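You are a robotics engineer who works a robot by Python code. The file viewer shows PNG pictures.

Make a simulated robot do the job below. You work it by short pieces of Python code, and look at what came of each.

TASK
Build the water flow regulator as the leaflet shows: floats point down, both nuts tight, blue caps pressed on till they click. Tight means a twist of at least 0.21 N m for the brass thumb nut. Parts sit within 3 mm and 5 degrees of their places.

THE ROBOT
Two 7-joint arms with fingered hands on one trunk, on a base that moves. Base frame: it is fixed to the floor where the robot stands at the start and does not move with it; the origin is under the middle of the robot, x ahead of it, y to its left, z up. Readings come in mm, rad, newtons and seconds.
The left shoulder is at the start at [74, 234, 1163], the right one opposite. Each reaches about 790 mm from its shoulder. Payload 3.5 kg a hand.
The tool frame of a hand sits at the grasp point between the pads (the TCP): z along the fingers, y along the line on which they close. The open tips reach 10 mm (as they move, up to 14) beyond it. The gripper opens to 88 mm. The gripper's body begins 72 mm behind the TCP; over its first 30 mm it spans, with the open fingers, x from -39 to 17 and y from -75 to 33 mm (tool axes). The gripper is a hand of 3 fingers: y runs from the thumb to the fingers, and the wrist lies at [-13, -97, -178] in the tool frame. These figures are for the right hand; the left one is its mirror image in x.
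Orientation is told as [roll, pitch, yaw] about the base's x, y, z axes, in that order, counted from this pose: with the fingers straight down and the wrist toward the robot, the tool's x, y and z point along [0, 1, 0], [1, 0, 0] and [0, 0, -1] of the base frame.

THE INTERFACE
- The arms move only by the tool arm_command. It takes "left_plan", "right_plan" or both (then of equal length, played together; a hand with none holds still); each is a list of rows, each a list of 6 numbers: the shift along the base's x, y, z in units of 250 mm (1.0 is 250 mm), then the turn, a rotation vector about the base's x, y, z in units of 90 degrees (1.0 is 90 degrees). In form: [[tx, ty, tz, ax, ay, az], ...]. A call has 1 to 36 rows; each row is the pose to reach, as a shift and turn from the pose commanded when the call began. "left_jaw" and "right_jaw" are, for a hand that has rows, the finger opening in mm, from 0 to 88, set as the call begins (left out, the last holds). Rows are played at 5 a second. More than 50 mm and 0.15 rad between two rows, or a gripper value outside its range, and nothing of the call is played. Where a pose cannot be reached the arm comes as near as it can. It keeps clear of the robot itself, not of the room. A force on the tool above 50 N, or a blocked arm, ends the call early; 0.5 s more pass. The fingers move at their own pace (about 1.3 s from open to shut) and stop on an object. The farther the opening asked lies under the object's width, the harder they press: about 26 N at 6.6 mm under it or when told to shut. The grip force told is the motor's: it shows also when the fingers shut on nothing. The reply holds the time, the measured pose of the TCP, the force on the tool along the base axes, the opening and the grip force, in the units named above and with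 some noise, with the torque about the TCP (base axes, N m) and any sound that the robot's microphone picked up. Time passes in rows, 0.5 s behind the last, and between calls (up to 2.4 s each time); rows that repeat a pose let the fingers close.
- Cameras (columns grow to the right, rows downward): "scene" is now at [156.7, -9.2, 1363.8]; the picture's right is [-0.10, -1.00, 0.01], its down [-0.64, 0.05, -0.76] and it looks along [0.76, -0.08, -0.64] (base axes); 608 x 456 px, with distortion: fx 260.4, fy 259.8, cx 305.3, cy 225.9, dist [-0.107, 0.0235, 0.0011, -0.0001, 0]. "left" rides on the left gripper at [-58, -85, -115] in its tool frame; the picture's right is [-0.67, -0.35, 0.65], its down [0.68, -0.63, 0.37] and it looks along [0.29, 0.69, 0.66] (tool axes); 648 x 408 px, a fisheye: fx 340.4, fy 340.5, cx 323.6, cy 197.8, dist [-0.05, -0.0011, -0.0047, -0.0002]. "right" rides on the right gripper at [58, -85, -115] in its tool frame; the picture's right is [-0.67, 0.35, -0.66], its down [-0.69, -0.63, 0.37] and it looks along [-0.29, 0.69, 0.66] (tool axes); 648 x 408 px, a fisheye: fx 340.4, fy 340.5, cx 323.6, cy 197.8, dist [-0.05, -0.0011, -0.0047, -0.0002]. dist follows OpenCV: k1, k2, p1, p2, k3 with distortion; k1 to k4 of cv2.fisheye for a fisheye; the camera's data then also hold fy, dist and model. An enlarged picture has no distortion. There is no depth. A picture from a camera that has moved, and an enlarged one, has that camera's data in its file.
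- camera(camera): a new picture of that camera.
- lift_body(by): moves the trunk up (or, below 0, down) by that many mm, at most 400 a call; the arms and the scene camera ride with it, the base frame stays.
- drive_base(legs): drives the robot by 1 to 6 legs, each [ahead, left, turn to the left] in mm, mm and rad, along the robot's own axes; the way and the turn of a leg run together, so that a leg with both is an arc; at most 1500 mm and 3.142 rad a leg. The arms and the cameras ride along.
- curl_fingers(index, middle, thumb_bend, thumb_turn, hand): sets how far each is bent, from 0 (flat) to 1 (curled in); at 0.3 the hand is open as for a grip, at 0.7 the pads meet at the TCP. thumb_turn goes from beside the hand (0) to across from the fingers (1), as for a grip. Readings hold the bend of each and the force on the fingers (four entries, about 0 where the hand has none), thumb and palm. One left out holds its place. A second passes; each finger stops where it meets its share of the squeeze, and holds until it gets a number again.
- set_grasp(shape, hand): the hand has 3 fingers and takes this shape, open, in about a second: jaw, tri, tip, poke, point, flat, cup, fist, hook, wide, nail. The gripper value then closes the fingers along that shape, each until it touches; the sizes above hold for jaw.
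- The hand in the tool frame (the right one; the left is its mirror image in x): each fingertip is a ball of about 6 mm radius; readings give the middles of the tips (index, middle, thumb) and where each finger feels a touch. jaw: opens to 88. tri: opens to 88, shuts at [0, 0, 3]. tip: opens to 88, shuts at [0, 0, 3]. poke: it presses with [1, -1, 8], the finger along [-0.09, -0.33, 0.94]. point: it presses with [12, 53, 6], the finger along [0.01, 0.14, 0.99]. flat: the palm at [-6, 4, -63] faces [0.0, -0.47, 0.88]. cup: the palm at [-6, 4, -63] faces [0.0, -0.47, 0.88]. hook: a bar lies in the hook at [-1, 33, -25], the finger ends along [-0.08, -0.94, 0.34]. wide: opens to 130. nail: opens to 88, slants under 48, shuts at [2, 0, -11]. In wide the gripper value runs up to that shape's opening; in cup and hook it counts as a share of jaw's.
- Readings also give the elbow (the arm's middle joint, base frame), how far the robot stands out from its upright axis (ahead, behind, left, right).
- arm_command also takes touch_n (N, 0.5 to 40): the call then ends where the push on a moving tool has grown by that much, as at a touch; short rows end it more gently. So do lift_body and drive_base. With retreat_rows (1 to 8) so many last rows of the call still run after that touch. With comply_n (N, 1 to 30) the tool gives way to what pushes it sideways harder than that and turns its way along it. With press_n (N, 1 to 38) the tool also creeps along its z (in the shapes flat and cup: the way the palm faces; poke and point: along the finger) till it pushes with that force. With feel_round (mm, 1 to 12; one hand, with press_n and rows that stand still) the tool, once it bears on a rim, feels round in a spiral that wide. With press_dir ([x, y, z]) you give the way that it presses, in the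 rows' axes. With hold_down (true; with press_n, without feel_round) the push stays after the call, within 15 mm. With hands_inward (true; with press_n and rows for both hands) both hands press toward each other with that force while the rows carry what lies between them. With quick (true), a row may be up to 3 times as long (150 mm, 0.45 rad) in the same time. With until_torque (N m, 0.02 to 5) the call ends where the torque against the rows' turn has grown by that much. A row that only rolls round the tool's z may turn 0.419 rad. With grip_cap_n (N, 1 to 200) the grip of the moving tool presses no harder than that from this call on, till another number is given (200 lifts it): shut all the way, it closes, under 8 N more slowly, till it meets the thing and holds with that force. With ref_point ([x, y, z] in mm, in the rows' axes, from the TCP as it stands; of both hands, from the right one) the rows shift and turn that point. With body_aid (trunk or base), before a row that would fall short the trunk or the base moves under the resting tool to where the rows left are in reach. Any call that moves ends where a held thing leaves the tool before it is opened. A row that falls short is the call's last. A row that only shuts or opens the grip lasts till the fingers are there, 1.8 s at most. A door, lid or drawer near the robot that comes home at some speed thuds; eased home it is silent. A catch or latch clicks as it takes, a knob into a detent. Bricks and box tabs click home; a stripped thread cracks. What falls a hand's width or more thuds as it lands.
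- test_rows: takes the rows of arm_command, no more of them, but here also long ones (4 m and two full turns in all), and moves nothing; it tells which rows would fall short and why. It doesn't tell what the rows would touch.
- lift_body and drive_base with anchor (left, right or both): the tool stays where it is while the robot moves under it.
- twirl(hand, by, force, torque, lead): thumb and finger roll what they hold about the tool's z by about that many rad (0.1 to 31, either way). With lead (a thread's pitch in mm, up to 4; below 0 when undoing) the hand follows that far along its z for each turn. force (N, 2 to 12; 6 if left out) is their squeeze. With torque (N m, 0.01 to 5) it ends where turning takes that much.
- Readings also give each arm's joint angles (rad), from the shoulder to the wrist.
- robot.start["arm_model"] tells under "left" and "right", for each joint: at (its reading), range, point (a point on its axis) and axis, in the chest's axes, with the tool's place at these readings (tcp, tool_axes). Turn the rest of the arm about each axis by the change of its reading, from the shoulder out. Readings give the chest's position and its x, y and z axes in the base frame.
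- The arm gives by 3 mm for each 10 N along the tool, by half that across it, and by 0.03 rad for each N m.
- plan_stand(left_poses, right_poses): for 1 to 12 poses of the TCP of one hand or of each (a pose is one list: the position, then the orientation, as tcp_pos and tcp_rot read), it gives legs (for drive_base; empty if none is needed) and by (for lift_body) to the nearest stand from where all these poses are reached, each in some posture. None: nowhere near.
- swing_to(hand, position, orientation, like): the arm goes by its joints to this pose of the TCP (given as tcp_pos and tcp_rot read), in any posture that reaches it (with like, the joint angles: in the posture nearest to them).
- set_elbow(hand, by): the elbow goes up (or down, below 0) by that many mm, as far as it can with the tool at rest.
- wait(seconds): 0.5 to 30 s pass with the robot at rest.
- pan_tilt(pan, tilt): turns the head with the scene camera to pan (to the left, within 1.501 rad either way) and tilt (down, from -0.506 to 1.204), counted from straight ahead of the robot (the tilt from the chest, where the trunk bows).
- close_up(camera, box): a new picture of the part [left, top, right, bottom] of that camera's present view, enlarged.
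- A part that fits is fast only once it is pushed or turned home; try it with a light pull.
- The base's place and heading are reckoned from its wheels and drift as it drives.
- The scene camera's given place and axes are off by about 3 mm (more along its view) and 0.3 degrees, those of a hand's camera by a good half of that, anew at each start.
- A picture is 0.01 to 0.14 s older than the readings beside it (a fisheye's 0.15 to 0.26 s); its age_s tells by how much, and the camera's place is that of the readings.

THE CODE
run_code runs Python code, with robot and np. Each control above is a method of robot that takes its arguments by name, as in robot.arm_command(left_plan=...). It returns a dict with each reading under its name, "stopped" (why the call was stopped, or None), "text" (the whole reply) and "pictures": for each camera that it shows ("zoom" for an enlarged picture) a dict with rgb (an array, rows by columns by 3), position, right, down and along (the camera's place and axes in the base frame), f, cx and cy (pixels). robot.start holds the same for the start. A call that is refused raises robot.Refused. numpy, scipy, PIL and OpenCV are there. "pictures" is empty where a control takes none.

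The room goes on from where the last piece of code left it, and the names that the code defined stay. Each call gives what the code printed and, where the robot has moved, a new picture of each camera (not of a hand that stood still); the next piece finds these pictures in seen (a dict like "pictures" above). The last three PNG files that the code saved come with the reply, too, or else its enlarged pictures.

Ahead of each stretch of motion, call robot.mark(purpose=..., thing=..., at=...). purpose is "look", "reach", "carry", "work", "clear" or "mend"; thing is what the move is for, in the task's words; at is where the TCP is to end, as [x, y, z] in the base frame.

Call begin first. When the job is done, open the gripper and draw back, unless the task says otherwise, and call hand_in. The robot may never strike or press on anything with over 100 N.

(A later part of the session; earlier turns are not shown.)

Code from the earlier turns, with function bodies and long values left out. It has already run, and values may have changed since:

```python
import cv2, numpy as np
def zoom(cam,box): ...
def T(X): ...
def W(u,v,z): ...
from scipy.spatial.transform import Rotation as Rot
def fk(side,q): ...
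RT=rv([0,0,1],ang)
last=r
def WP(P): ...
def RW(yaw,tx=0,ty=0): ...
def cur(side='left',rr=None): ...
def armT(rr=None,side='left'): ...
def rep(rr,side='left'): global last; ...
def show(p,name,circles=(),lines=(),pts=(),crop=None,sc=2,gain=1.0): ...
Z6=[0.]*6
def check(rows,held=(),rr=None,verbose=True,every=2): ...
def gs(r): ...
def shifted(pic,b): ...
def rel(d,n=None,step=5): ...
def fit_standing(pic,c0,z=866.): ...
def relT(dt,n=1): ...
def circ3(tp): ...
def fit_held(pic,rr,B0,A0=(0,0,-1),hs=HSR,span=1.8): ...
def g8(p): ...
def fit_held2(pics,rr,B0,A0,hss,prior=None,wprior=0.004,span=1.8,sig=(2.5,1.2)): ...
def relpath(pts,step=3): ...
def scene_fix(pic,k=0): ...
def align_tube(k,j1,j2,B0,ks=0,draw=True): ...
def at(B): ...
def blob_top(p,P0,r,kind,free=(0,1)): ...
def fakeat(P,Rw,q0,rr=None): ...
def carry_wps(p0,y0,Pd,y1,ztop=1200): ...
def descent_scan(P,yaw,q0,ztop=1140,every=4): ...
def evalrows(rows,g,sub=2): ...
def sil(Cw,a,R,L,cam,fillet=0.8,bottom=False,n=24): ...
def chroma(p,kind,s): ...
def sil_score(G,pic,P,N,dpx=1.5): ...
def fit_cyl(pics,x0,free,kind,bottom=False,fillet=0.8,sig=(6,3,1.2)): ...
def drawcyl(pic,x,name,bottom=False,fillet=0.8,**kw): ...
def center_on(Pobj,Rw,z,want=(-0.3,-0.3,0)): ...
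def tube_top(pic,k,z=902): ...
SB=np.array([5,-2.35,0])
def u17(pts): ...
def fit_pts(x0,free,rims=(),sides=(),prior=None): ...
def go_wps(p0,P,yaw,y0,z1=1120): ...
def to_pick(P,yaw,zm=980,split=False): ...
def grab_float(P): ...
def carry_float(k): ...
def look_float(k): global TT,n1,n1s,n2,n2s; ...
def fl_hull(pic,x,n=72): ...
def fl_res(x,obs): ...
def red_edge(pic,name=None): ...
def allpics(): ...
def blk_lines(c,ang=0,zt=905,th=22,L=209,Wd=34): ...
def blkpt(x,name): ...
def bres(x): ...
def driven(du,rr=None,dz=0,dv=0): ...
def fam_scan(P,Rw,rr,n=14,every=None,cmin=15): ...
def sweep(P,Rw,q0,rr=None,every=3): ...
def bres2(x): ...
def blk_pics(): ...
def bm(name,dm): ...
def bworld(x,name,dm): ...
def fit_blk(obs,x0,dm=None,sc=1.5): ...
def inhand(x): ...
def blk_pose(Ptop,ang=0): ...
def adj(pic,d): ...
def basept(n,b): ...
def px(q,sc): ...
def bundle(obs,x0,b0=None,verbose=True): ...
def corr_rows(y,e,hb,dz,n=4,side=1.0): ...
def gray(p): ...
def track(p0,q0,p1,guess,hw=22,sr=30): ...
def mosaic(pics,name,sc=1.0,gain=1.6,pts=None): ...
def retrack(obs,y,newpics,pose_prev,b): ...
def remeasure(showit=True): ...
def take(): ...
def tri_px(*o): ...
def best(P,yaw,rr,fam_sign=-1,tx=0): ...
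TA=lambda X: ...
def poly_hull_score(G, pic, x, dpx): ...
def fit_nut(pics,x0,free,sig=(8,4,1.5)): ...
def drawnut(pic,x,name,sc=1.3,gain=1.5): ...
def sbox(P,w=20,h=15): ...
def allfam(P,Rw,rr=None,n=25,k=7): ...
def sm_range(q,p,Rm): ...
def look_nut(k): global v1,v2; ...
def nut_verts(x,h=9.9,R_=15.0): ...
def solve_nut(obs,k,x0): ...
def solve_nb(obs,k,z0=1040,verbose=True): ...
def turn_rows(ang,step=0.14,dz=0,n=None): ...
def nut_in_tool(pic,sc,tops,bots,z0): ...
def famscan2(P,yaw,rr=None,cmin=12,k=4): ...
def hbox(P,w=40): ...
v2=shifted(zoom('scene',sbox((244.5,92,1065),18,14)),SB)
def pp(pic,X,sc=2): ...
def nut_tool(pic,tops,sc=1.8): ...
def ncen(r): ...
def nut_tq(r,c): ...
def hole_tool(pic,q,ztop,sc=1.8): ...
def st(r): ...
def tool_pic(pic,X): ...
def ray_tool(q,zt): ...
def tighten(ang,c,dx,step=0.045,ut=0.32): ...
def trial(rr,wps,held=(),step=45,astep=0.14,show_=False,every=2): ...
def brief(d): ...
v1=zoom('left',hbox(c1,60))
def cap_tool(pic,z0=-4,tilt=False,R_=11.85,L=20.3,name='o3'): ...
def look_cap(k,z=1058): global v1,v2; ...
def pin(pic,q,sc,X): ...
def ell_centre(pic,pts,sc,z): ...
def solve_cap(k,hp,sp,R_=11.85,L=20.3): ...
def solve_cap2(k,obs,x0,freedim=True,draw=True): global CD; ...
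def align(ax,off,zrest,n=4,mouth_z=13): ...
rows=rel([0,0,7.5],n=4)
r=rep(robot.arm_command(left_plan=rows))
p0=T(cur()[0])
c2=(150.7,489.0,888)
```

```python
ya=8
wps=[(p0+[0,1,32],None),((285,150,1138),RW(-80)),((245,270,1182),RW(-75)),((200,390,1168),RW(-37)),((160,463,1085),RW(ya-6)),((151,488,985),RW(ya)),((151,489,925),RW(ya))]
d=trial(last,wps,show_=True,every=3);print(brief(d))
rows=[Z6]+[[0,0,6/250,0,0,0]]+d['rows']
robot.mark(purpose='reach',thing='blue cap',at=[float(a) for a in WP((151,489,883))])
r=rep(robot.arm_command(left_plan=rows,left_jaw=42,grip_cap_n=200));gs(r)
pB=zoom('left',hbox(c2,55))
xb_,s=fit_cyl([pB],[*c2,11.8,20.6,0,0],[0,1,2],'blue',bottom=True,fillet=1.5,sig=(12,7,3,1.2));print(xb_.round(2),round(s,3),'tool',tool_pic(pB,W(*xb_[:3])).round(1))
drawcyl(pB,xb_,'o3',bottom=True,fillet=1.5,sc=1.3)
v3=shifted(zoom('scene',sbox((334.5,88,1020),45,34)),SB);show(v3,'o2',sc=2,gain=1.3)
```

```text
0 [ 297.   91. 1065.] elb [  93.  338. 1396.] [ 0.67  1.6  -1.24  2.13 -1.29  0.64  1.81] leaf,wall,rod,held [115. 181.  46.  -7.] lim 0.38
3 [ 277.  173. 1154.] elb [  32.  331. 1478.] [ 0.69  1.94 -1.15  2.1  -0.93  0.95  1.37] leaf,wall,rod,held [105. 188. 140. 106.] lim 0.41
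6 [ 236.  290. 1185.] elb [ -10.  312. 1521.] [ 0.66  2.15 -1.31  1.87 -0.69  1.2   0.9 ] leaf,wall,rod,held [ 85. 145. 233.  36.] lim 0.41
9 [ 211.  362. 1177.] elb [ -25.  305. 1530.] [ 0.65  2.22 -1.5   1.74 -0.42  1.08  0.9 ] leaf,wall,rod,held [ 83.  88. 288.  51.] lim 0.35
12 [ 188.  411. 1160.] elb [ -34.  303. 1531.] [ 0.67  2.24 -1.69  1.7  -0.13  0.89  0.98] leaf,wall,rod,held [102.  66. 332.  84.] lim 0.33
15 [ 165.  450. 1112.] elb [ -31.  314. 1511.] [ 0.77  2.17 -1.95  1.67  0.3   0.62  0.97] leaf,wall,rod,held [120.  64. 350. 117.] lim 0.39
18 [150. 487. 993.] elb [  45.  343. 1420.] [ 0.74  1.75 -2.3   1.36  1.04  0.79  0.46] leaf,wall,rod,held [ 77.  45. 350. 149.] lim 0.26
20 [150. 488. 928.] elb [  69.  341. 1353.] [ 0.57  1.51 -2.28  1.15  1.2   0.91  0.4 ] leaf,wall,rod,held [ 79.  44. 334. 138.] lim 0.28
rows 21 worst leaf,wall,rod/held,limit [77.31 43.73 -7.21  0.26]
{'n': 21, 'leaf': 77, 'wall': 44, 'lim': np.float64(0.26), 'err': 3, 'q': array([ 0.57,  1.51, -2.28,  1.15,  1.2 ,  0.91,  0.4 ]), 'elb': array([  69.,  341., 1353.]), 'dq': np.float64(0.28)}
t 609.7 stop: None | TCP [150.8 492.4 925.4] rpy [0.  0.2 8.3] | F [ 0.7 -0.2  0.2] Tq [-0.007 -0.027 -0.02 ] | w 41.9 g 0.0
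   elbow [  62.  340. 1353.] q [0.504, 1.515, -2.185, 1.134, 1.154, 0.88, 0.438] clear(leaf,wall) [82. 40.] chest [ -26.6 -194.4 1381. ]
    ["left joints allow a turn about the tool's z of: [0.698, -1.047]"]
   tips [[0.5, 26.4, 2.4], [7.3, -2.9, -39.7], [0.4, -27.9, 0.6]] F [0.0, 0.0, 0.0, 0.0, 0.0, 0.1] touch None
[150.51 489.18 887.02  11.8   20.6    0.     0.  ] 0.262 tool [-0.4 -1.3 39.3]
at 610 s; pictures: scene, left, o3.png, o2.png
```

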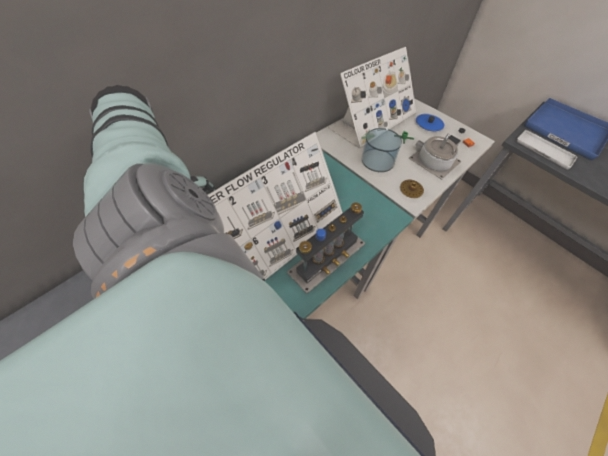

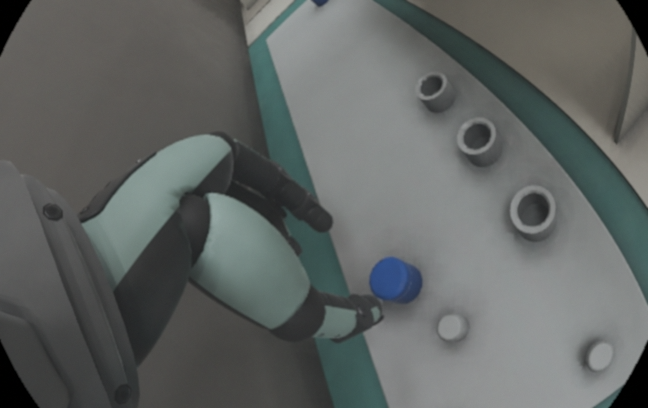

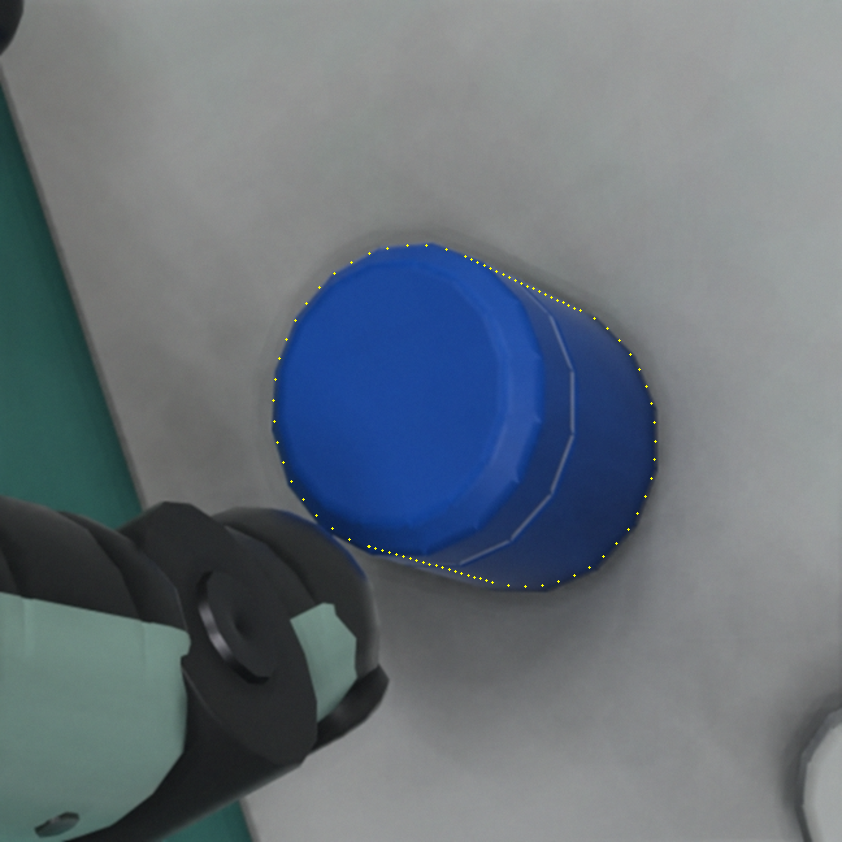

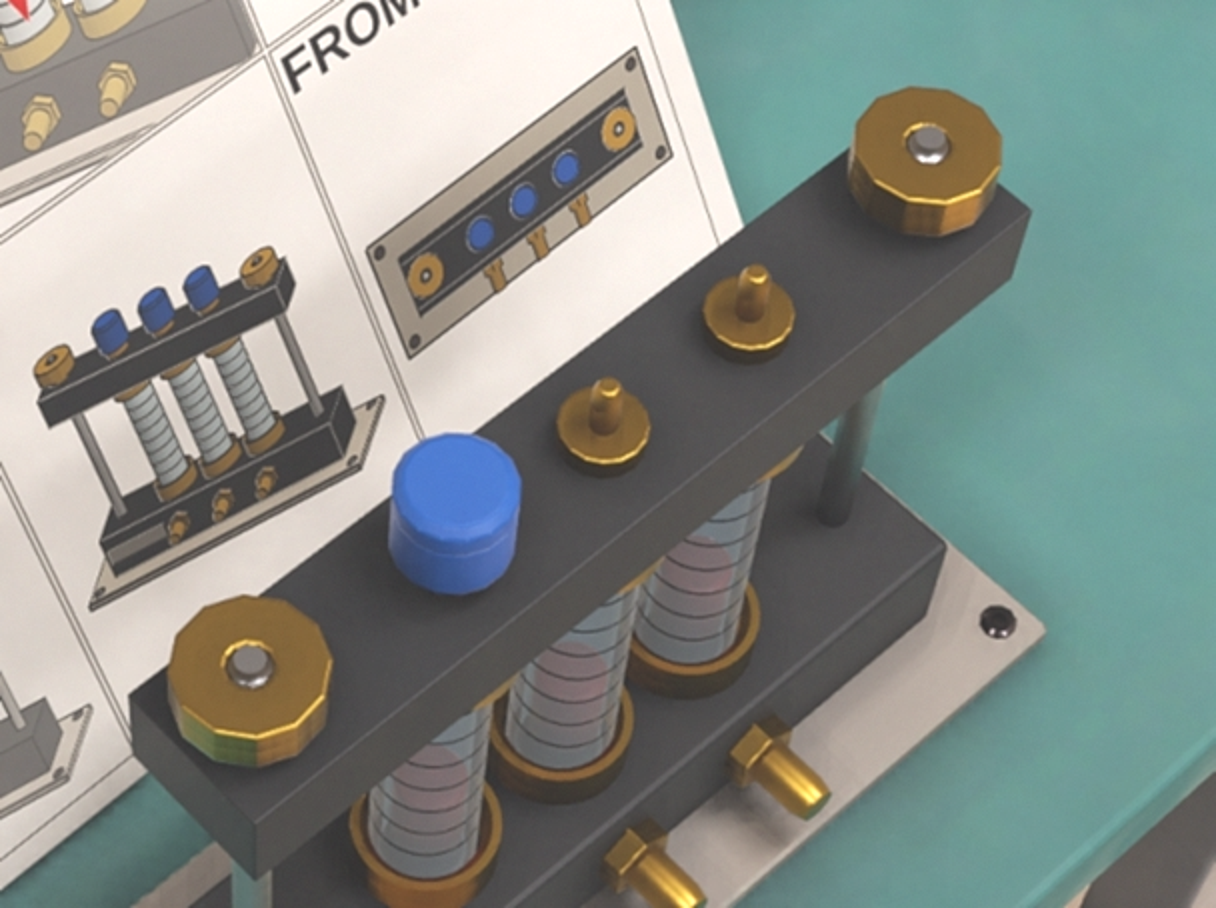

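```python
dt=np.array([-0.8,-1.9,42.3])
robot.mark(purpose='reach',thing='blue cap',at=[float(a) for a in cur()[0]+cur()[1]@dt])
rows=[relT(dt*[1,1,f],1)[0] for f in (0.2,0.5,0.75,0.92,1)]
qs=check(rows,verbose=False)
r=rep(robot.arm_command(left_plan=rows,left_jaw=35))
pC=zoom('left',[290,200,450,360]);xq=cap_tool(pC,R_=11.6,L=20.6)
```

```text
rows 5 worst leaf,wall,rod/held,limit [ 74.44  40.85 132.13   0.39]
t 611.5 stop: None | TCP [148.9 488.2 883.2] rpy [0.  0.2 8.3] | F [-0.2 -1.5  0.3] Tq [0.002 0.036 0.01 ] | w 33.0 g 0.0
   elbow [  65.  334. 1306.] q [0.401, 1.365, -2.15, 0.963, 1.194, 0.918, 0.454] clear(leaf,wall) [75. 42.] chest [ -26.4 -194.1 1380.9]
    ["left joints allow a turn about the tool's z of: [0.524, -1.047]"]
cap [151.458 486.904 889.022  11.6    20.6     0.      0.   ] 0.228 in tool [ 1.   0.8 -4. ]
at 612 s; pictures: scene, left, o3.png
```

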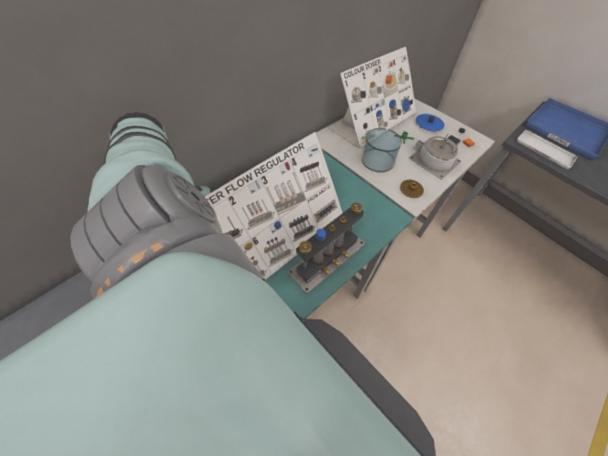

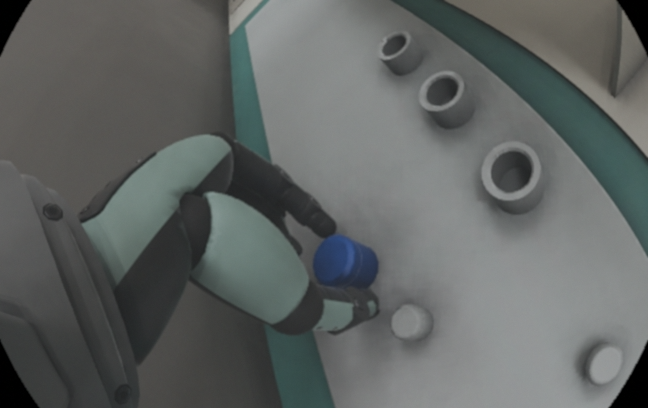

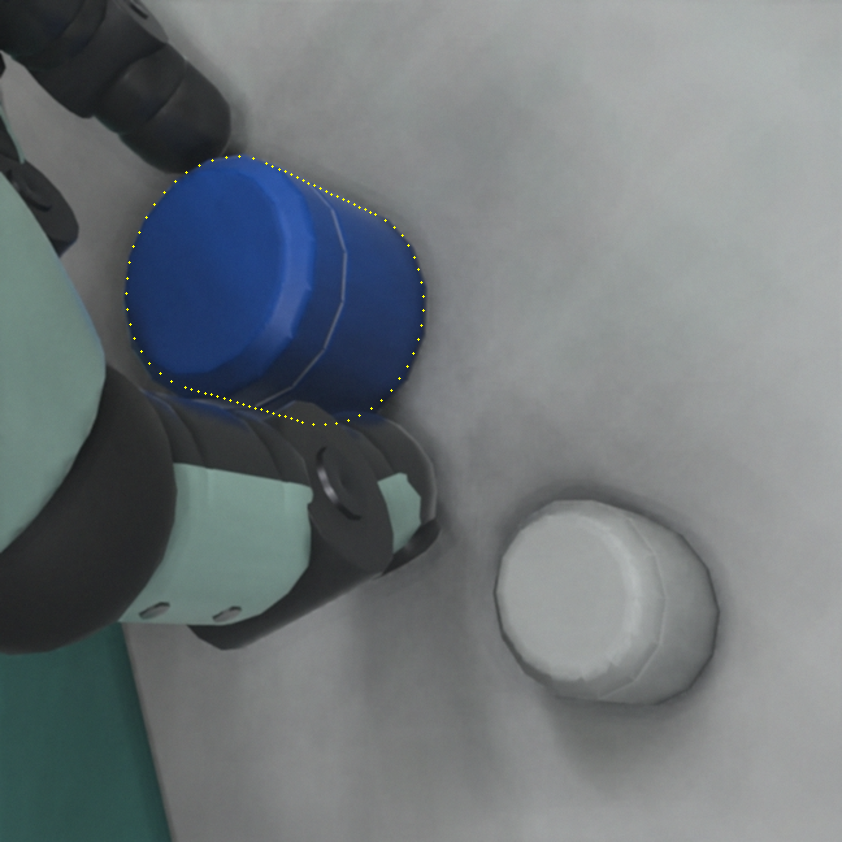

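```python
r=rep(robot.arm_command(left_plan=[Z6]*4,left_jaw=0,grip_cap_n=9));gs(r);st(r)
pC=zoom('left',[290,200,450,360]);show(pC,'o1',sc=1.5,gain=1.3)
p0=T(cur()[0])
wps=[(p0+[0,0,50],None),((158,468,1070),RW(2)),((200,390,1168),RW(-37)),((258,270,1187),RW(-64)),((325,145,1140),RW(-80)),((335.8,90,1073),RW(-80))]
d=trial(last,wps,held=[((0,0,8),16)],show_=True,every=3,step=42);print(brief(d))
```

```text
t 613.1 stop: None | TCP [149.4 487.3 884.2] rpy [0.  0.2 8.3] | F [-0.7 -0.3 -0.2] Tq [-0.019  0.012  0.   ] | w 19.3 g 9.4
   elbow [  67.  334. 1307.] q [0.403, 1.368, -2.149, 0.972, 1.197, 0.915, 0.449] clear(leaf,wall) [75. 44.] chest [ -26.4 -194.1 1380.9]
    ["left joints allow a turn about the tool's z of: [0.524, -1.047]"]
   tips [[0.5, 13.8, 2.5], [6.5, -3.6, -45.0], [-0.3, -14.7, 1.6]] F [9.0, 0.0, 0.0, 0.1, 8.7, 0.0] touch [[0.6, 10.6, 2.1], None, [0.4, -11.5, 1.3]]
   tool F [-0.2 -0.7  0.2] Tz 0.0 mean F [ 0.   0.1 -0.2]
0 [148. 488. 904.] elb [  62.  341. 1329.] [ 0.45  1.45 -2.15  1.07  1.18  0.89  0.43] leaf,wall,rod,held [ 79.  44. 328. 133.] lim 0.41
3 [ 152.  478. 1028.] elb [  17.  341. 1452.] [ 0.73  1.89 -2.16  1.47  0.85  0.7   0.58] leaf,wall,rod,held [ 79.  49. 351. 145.] lim 0.4
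6 [ 171.  441. 1126.] elb [ -30.  315. 1515.] [ 0.7   2.18 -1.84  1.65  0.13  0.75  0.95] leaf,wall,rod,held [117.  55. 351. 108.] lim 0.39
9 [ 197.  393. 1167.] elb [ -31.  307. 1529.] [ 0.65  2.22 -1.6   1.7  -0.25  0.98  0.94] leaf,wall,rod,held [ 92.  70. 314.  70.] lim 0.34
12 [ 243.  296. 1185.] elb [ -17.  310. 1528.] [ 0.64  2.19 -1.31  1.9  -0.57  1.04  1.06] leaf,wall,rod,held [ 87. 144. 241.  35.] lim 0.38
15 [ 303.  191. 1165.] elb [  39.  336. 1469.] [ 0.67  1.89 -1.06  1.99 -0.95  1.03  1.4 ] leaf,wall,rod,held [ 98. 183. 159.  95.] lim 0.52
18 [ 333.  101. 1090.] elb [ 107.  336. 1389.] [ 0.72  1.55 -1.13  2.01 -1.3   0.87  1.78] leaf,wall,rod,held [127. 183.  67.  19.] lim 0.51
19 [ 334.   90. 1073.] elb [ 116.  333. 1375.] [ 0.72  1.49 -1.16  2.   -1.35  0.83  1.83] leaf,wall,rod,held [124. 186.  52.  -1.] lim 0.52
rows 20 worst leaf,wall,rod/held,limit [76.61 43.67 -1.29  0.34]
{'n': 20, 'leaf': 77, 'wall': 44, 'lim': np.float64(0.34), 'err': 2, 'q': array([ 0.72,  1.49, -1.16,  2.  , -1.35,  0.83,  1.83]), 'elb': array([ 116.,  333., 1375.]), 'dq': np.float64(0.28)}
at 613 s; pictures: scene, left, o1.png
```

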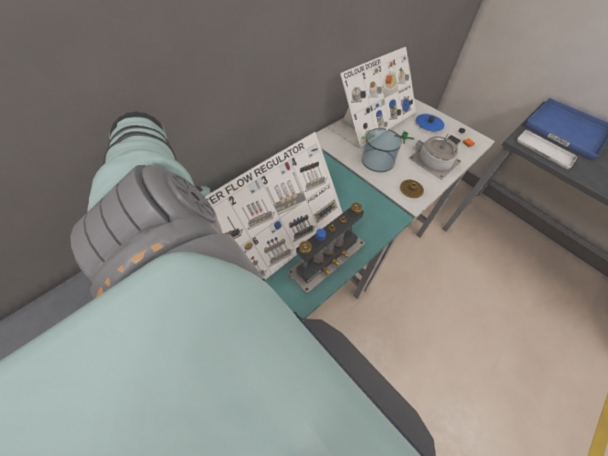

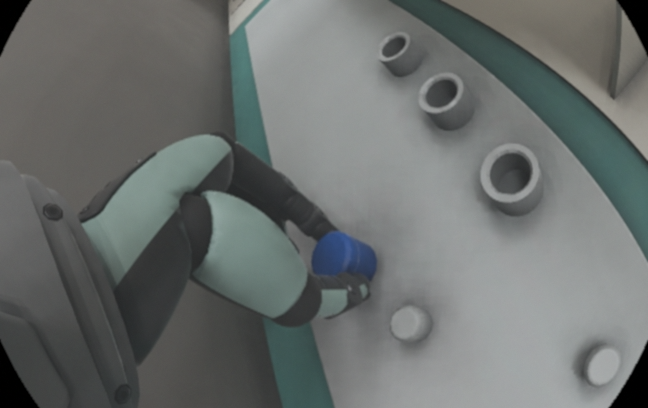

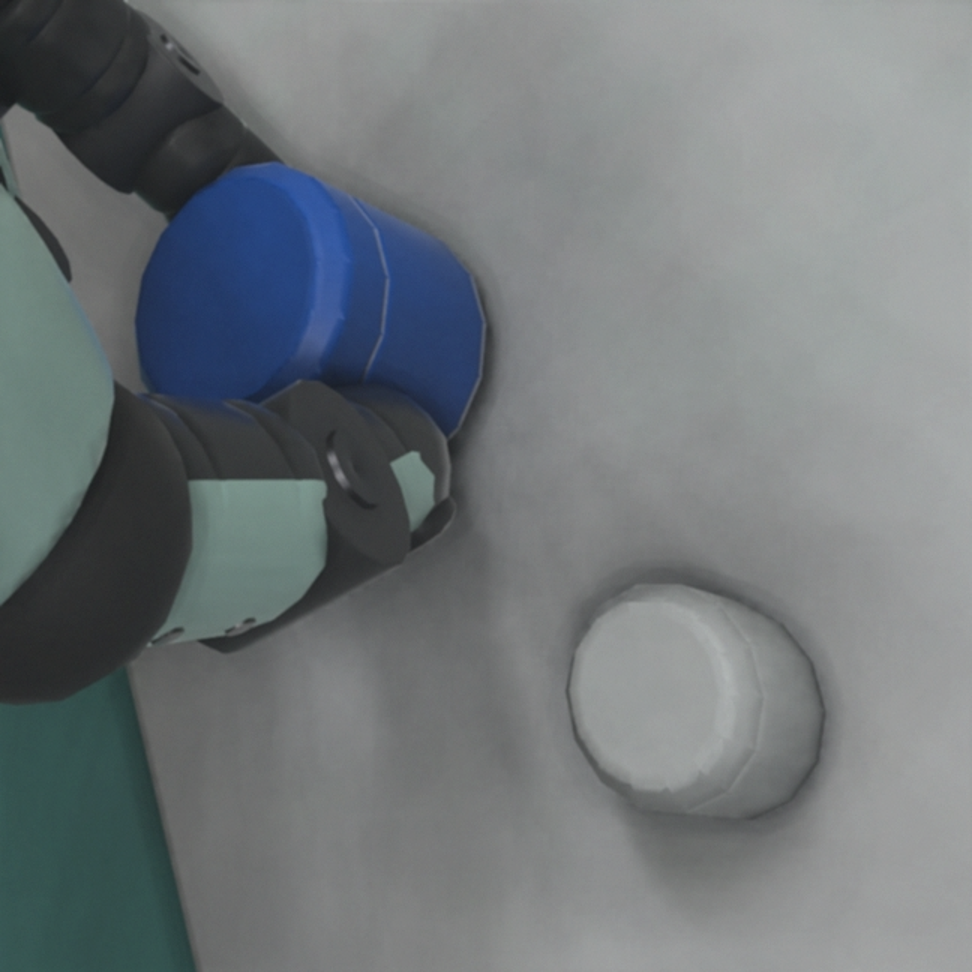

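```python
wps=[(p0+[0,0,50],None),((158,468,1070),RW(2)),((200,390,1168),RW(-37)),((258,270,1187),RW(-64)),((325,145,1140),RW(-80)),((335.7,90.5,1070),RW(-80))]
d=trial(last,wps,held=[((0,0,8),16)],step=42)
rows=[[0,0,6/250,0,0,0]]+d['rows']
robot.mark(purpose='carry',thing='blue cap',at=[float(a) for a in WP((335.7,90.5,1042))])
r=rep(robot.arm_command(left_plan=rows));gs(r)
look_cap(3,1052)
```

```text
t 618.4 stop: None | TCP [ 335.3   89.5 1071.3] rpy [  0.3   0.1 -79.8] | F [ 0.5 -0.9 -0.8] Tq [ 0.024  0.038 -0.01 ] | w 19.0 g 9.0
   elbow [ 114.  334. 1378.] q [0.688, 1.499, -1.131, 2.011, -1.374, 0.822, 1.843] clear(leaf,wall) [125. 186.] chest [ -25.5 -194.7 1382. ]
    ["left joints allow a turn about the tool's z of: [4.014, -0.349]"]
   tips [[0.5, 13.8, 2.5], [7.2, -2.0, -49.6], [-0.3, -14.7, 1.6]] F [8.3, 0.1, 0.1, 0.0, 8.2, 0.0] touch [[0.0, 10.8, 2.2], None, [0.8, -11.2, 1.9]]
at 618 s; pictures: scene, left, o1.png, o2.png
```

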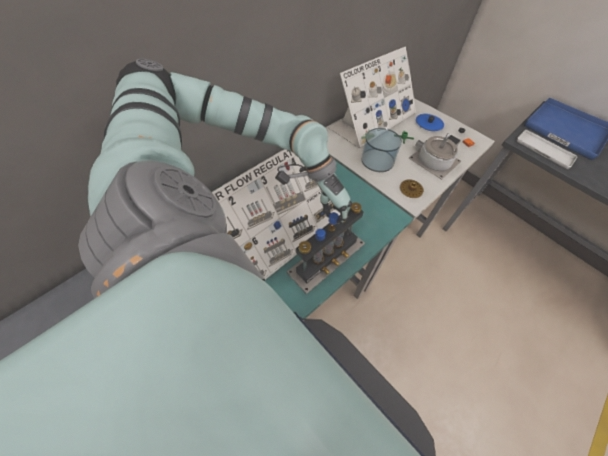

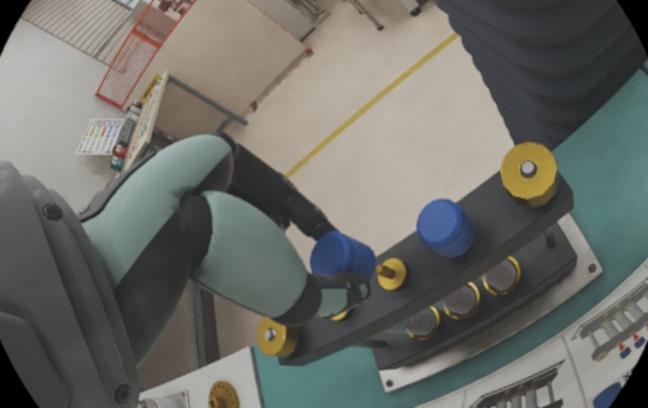

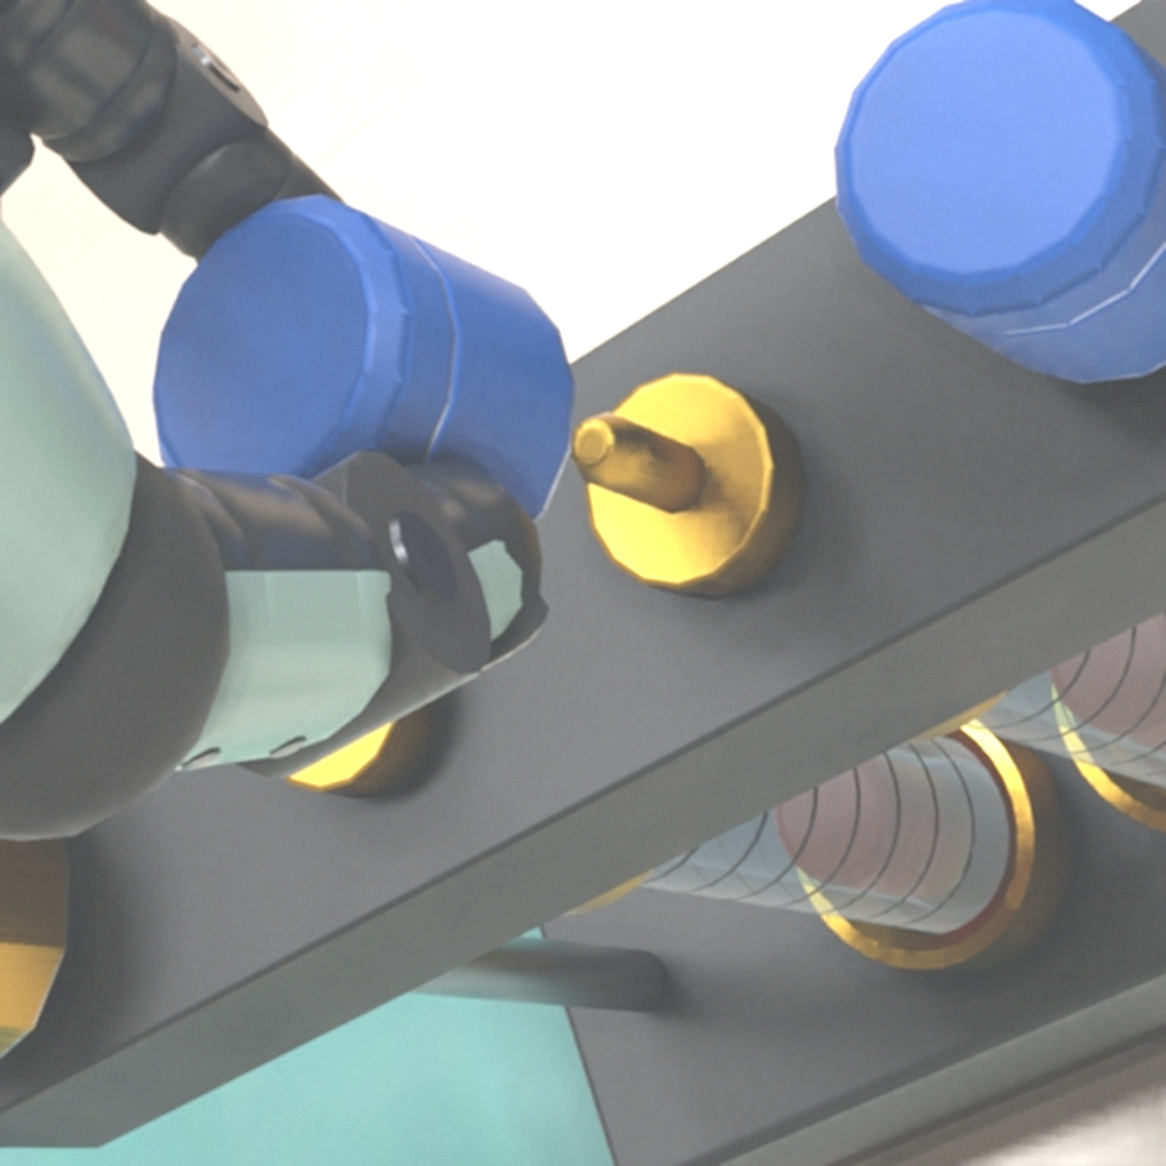

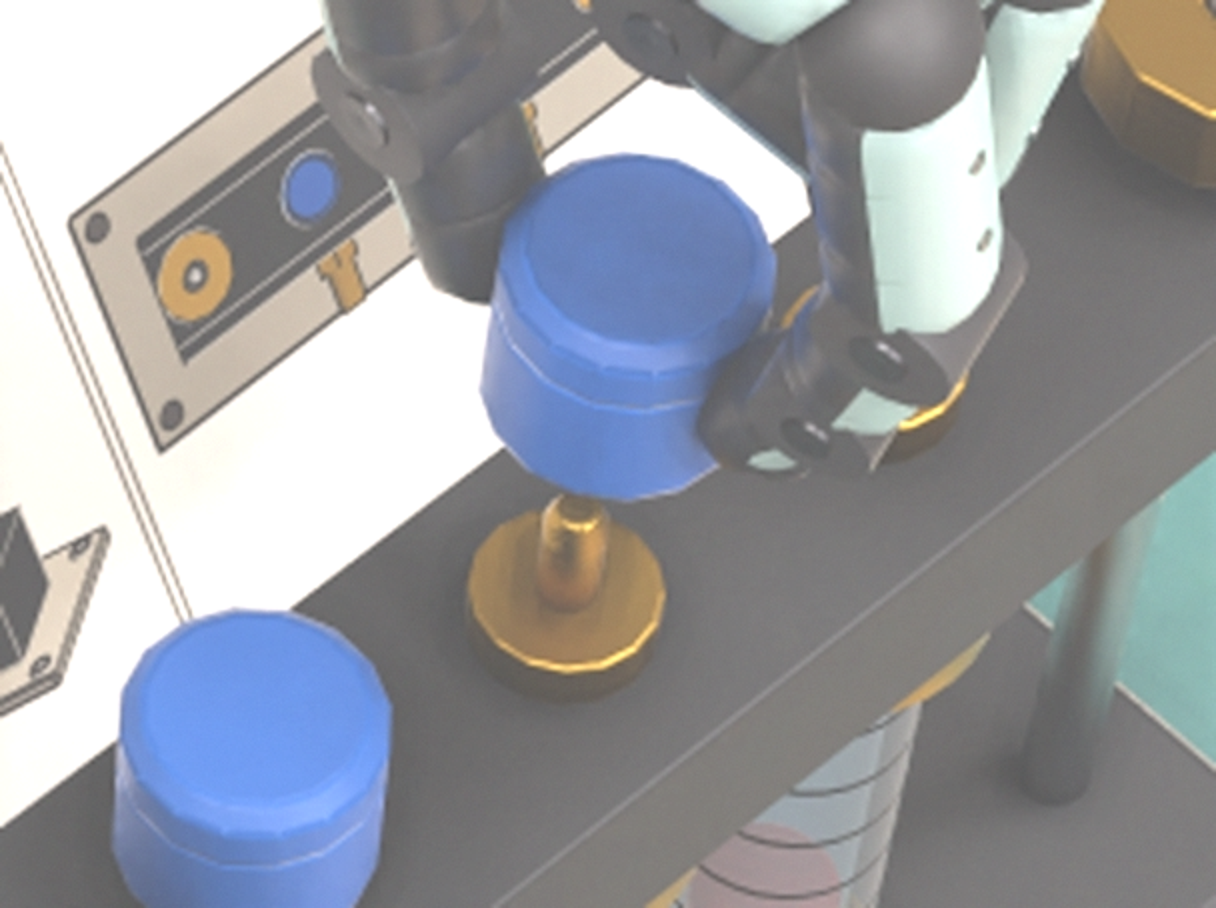

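```python
Oh={'top':[(290,213),(328,230),(356,268),(367,315),(362,365),(343,415),(312,460)],'seam':[(415,240),(443,280),(456,335),(452,400),(430,455)],'bot':[(527,292),(560,330),(574,384),(571,447),(545,510)],'side':[(370,215),(440,249),(500,279)],
'collar':[(643,383),(676,374),(710,376),(742,394),(765,427),(774,467),(768,510),(746,549),(715,576),(680,589),(645,582),(614,560),(594,526),(588,487)],'tip':[(594,441)]}
Os={'top':[(525,248),(540,200),(580,168),(742,205),(757,255),(738,303),(690,337),(635,345),(582,332),(541,297)],'seam':[(493,313),(512,350),(550,385),(598,403),(648,408),(695,400)],'bot':[(481,390),(492,432),(528,472),(575,494),(627,499),(678,490),(718,468)],'side':[(498,265),(490,320),(483,365),(777,270)],
'collar':[(469,592),(476,560),(497,530),(666,595),(659,562),(637,532),(656,624),(632,652),(598,668),(562,671),(527,665),(496,647),(475,621)],'tip':[(579,510)]}
ax,off,y=solve_cap2(3,[(v1,1.8,Oh),(v2,2,Os)],[335,88,1082],freedim=False)
```

```text
cap top [ 337.86   88.25 1081.77] lean deg (u,v) [ 0.2 -0.9] +- [0.3 0.3] cams [ 3.2 -1.3 -1.   3.3  0.2  0.1] dims [ 9.72 11.78  6.92 20.82  8.87] rms 0.143
mouth rel spindle tip [ 3.28  0.57 14.95] +- [0.09 0.08 0.16]
at 618 s; pictures: none, as the robot has not moved
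```

```python
rv=RT@np.cross(ax,[0,0,1.])
def onto(off,rv,depth=12.0):
    tot=off[2]+depth;zs=[off[2]*0.3,off[2]*0.6]+list(np.linspace(off[2]-2.5,tot,7));rows=[]
    for i,dz in enumerate(zs):
        g=min(1,(i+1)/2*1.0)
        rows.append([float(a) for a in np.r_[RT@np.array([-off[0]*g,-off[1]*g,-dz])/250,rv*g/(np.pi/2)]])
    return rows
rp=[float(a) for a in cur()[1]@np.array([0,0,14])]
r=rep(robot.arm_command(left_plan=onto(off,rv),ref_point=rp,touch_n=4));gs(r);st(r)
look_cap(3,1045)
```

```text
t 620.5 stop: None | TCP [ 331.2   90.4 1044.2] rpy [  0.2  -0.8 -79.9] | F [ 0.3 -0.7  2.4] Tq [ 0.017  0.01  -0.01 ] | w 18.9 g 9.0
Traceback (most recent call last):
  File "code19", line 40, in rep
    print('   elbow',T(rr[side+'_elbow']).round(0),'q',q,'clear(leaf,wall)',np.round(clear(side,q,Cc,Rc)),'chest',Cc.round(1))
                                                                                     ~~~~~^^^^^^^^^^^^^^
  File "code8", line 53, in clear
    S_,r=spheres(side,q);P=S_@Rc.T+Cc
         ~~~~~~~^^^^^^^^
  File "code42", line 3, in spheres
    p,Rm,pts,_=fk(side,q);m=1 if side=='left' else -1
               ~~^^^^^^^^
  File "code7", line 13, in fk
    Ri=rv(a,q[i]-m['at'][i]);t=Rm@(p-Ri@p)+t;Rm=Rm@Ri
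TypeError: 'numpy.ndarray' object is not callable
at 620 s; pictures: scene, left
```

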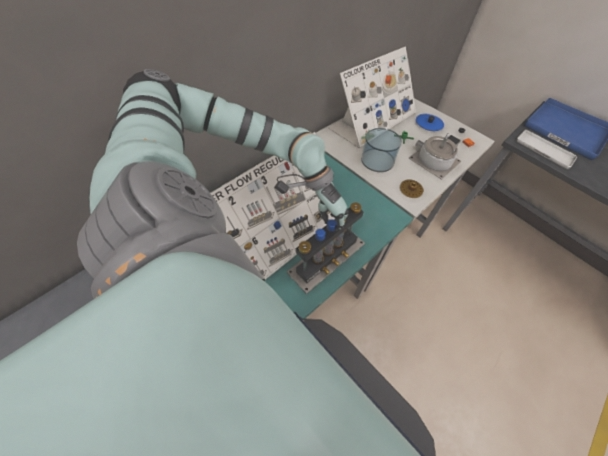

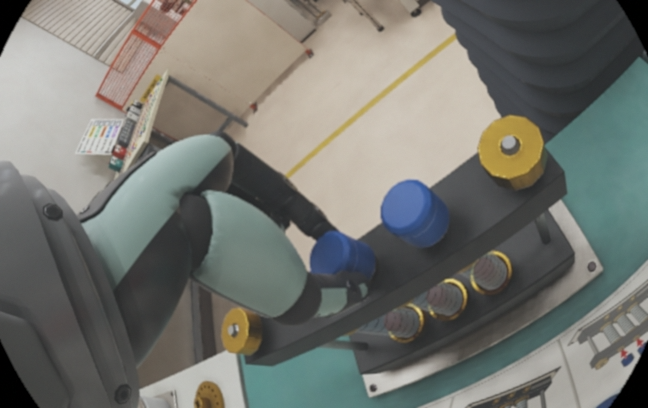

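```python
def rv(a,t):
    a=np.array(a,float);return Rot.from_rotvec(a/np.linalg.norm(a)*t).as_matrix()
r=rep(last);gs(r);st(r)
Cc,Rc=armT(last);print('fk check',(Cc+Rc@fk('left',np.array(last['left_joint angles']))[0]).round(1))
look_cap(3,1045)
```

```text
t 620.5 stop: None | TCP [ 331.2   90.4 1044.2] rpy [  0.2  -0.8 -79.9] | F [ 0.3 -0.7  2.4] Tq [ 0.017  0.01  -0.01 ] | w 18.9 g 9.0
   elbow [ 116.  330. 1361.] q [0.639, 1.456, -1.147, 1.965, -1.365, 0.778, 1.798] clear(leaf,wall) [103. 187.] chest [ -25.8 -195.  1382. ]
    ["left joints allow a turn about the tool's z of: [4.014, -0.349]"]
   tips [[0.5, 13.8, 2.5], [7.2, -2.0, -49.6], [-0.3, -14.7, 1.6]] F [8.9, 0.0, 0.0, 0.1, 8.3, 0.0] touch [[-0.8, 11.3, 2.4], None, [0.4, -11.0, 2.0]]
   tool F [ 0.2  0.7 -2.4] Tz -0.01 mean F None
fk check [ 329.    91.5 1045.8]
at 620 s; pictures: o1.png, o2.png
```

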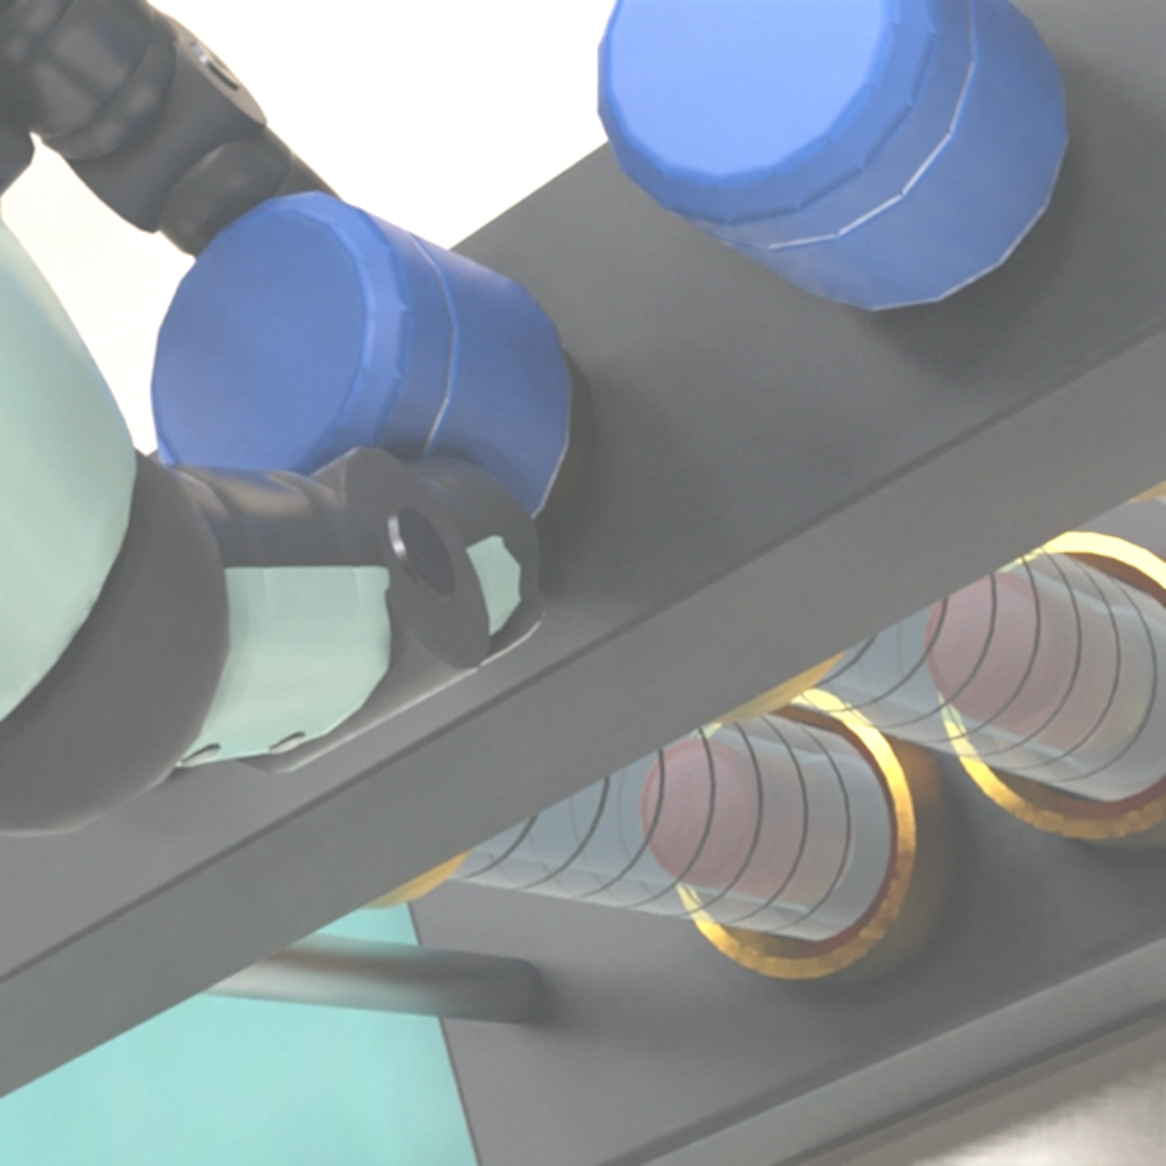

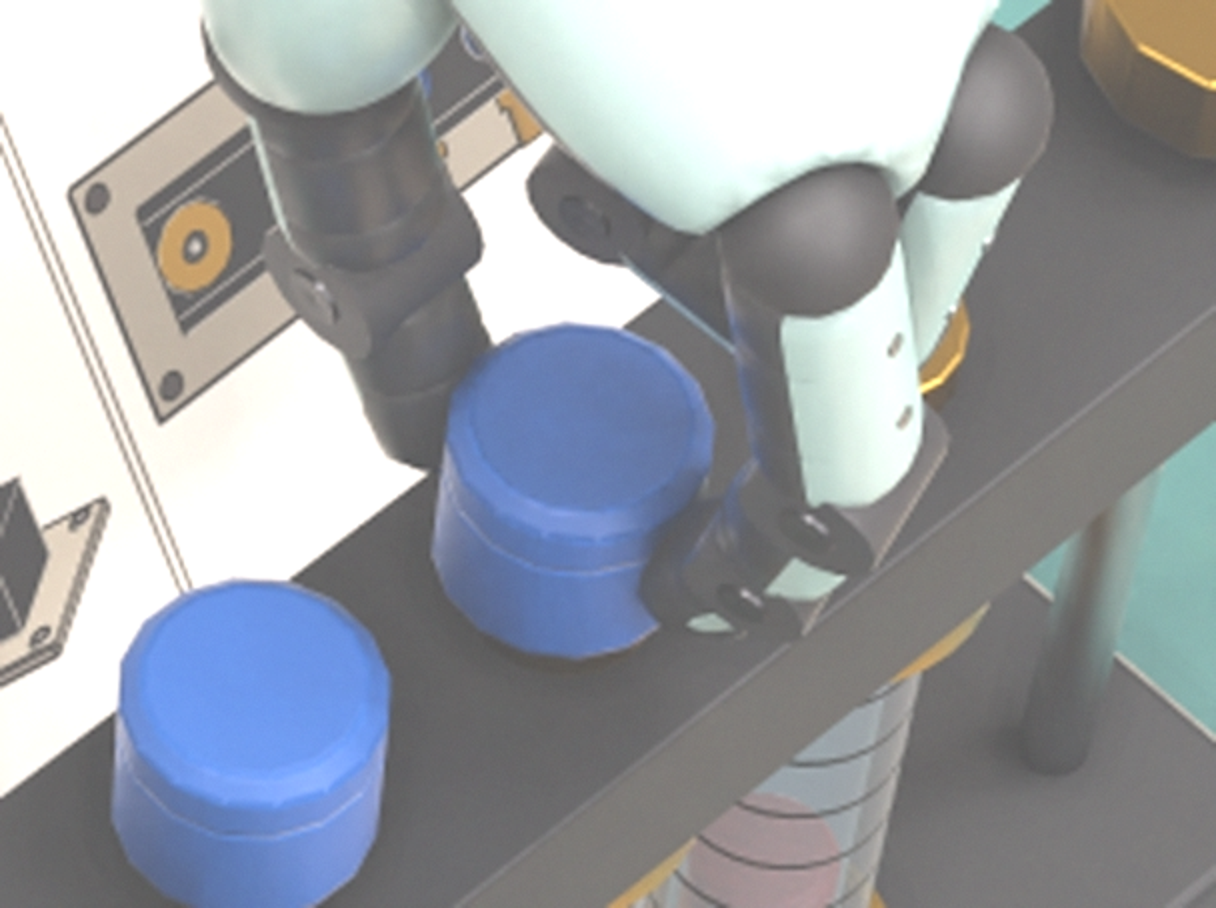

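```python
def press_cap():
    robot.mark(purpose='work',thing='blue cap',at=[float(a) for a in WP(T(cur()[0])+[0,0,-3])])
    rows=[Z6]+[[0,0,-dz/250,0,0,0] for dz in (1,2,3,4,5,6,7,8)]
    r=rep(robot.arm_command(left_plan=rows,touch_n=17,grip_cap_n=16));gs(r);st(r)
    return 'snap' in r['text'] or 'click' in r['text'],r
ok,r=press_cap()
if ok:
    Fz=r['left_ft_force'][2];up_=float(np.clip((Fz+2.6)/1.8,3,9));print('pull by',up_)
    r=rep(robot.arm_command(left_plan=rel([0,0,up_],n=4)));gs(r);st(r)
look_cap(3,1045)
```

```text
t 622.7 stop: None | TCP [ 332.    90.9 1040.5] rpy [  0.2  -0.8 -79.9] | F [-1.2  0.4 15.3] Tq [ 0.005 -0.009  0.04 ] | w 18.4 g 15.7
   elbow [ 117.  330. 1354.] q [0.635, 1.442, -1.147, 1.948, -1.361, 0.778, 1.784] clear(leaf,wall) [102. 190.] chest [ -26.9 -196.3 1382.4]
    ["left joints allow a turn about the tool's z of: [4.014, -0.349]", 'heard: snap']
   tips [[-2.1, 14.8, 3.3], [7.2, -2.0, -49.6], [-0.3, -14.4, 1.4]] F [16.5, 0.0, 0.0, 0.0, 16.7, 0.0] touch [[-1.8, 12.1, 3.4], None, [-0.2, -9.7, 1.5]]
   tool F [ -1.   -0.3 -15.3] Tz 0.04 mean F None
pull by 9.0
t 623.8 stop: None | TCP [ 332.2   90.7 1042.2] rpy [  0.1  -0.8 -79.9] | F [ 0.6 -1.7 -1.7] Tq [-0.067 -0.006 -0.01 ] | w 18.0 g 16.1
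   elbow [ 115.  331. 1359.] q [0.639, 1.45, -1.145, 1.96, -1.365, 0.78, 1.794] clear(leaf,wall) [104. 189.] chest [ -25.8 -196.2 1381.4]
    ["left joints allow a turn about the tool's z of: [4.014, -0.349]"]
   tips [[-2.1, 14.8, 3.3], [7.2, -2.0, -49.6], [-1.4, -13.9, 2.5]] F [15.1, 0.0, 0.0, 0.0, 14.1, 0.1] touch [[-2.5, 12.5, 3.3], None, [-0.2, -10.0, 1.9]]
   tool F [0.3 1.8 1.7] Tz -0.01 mean F None
at 624 s; pictures: scene, o1.png, o2.png
```

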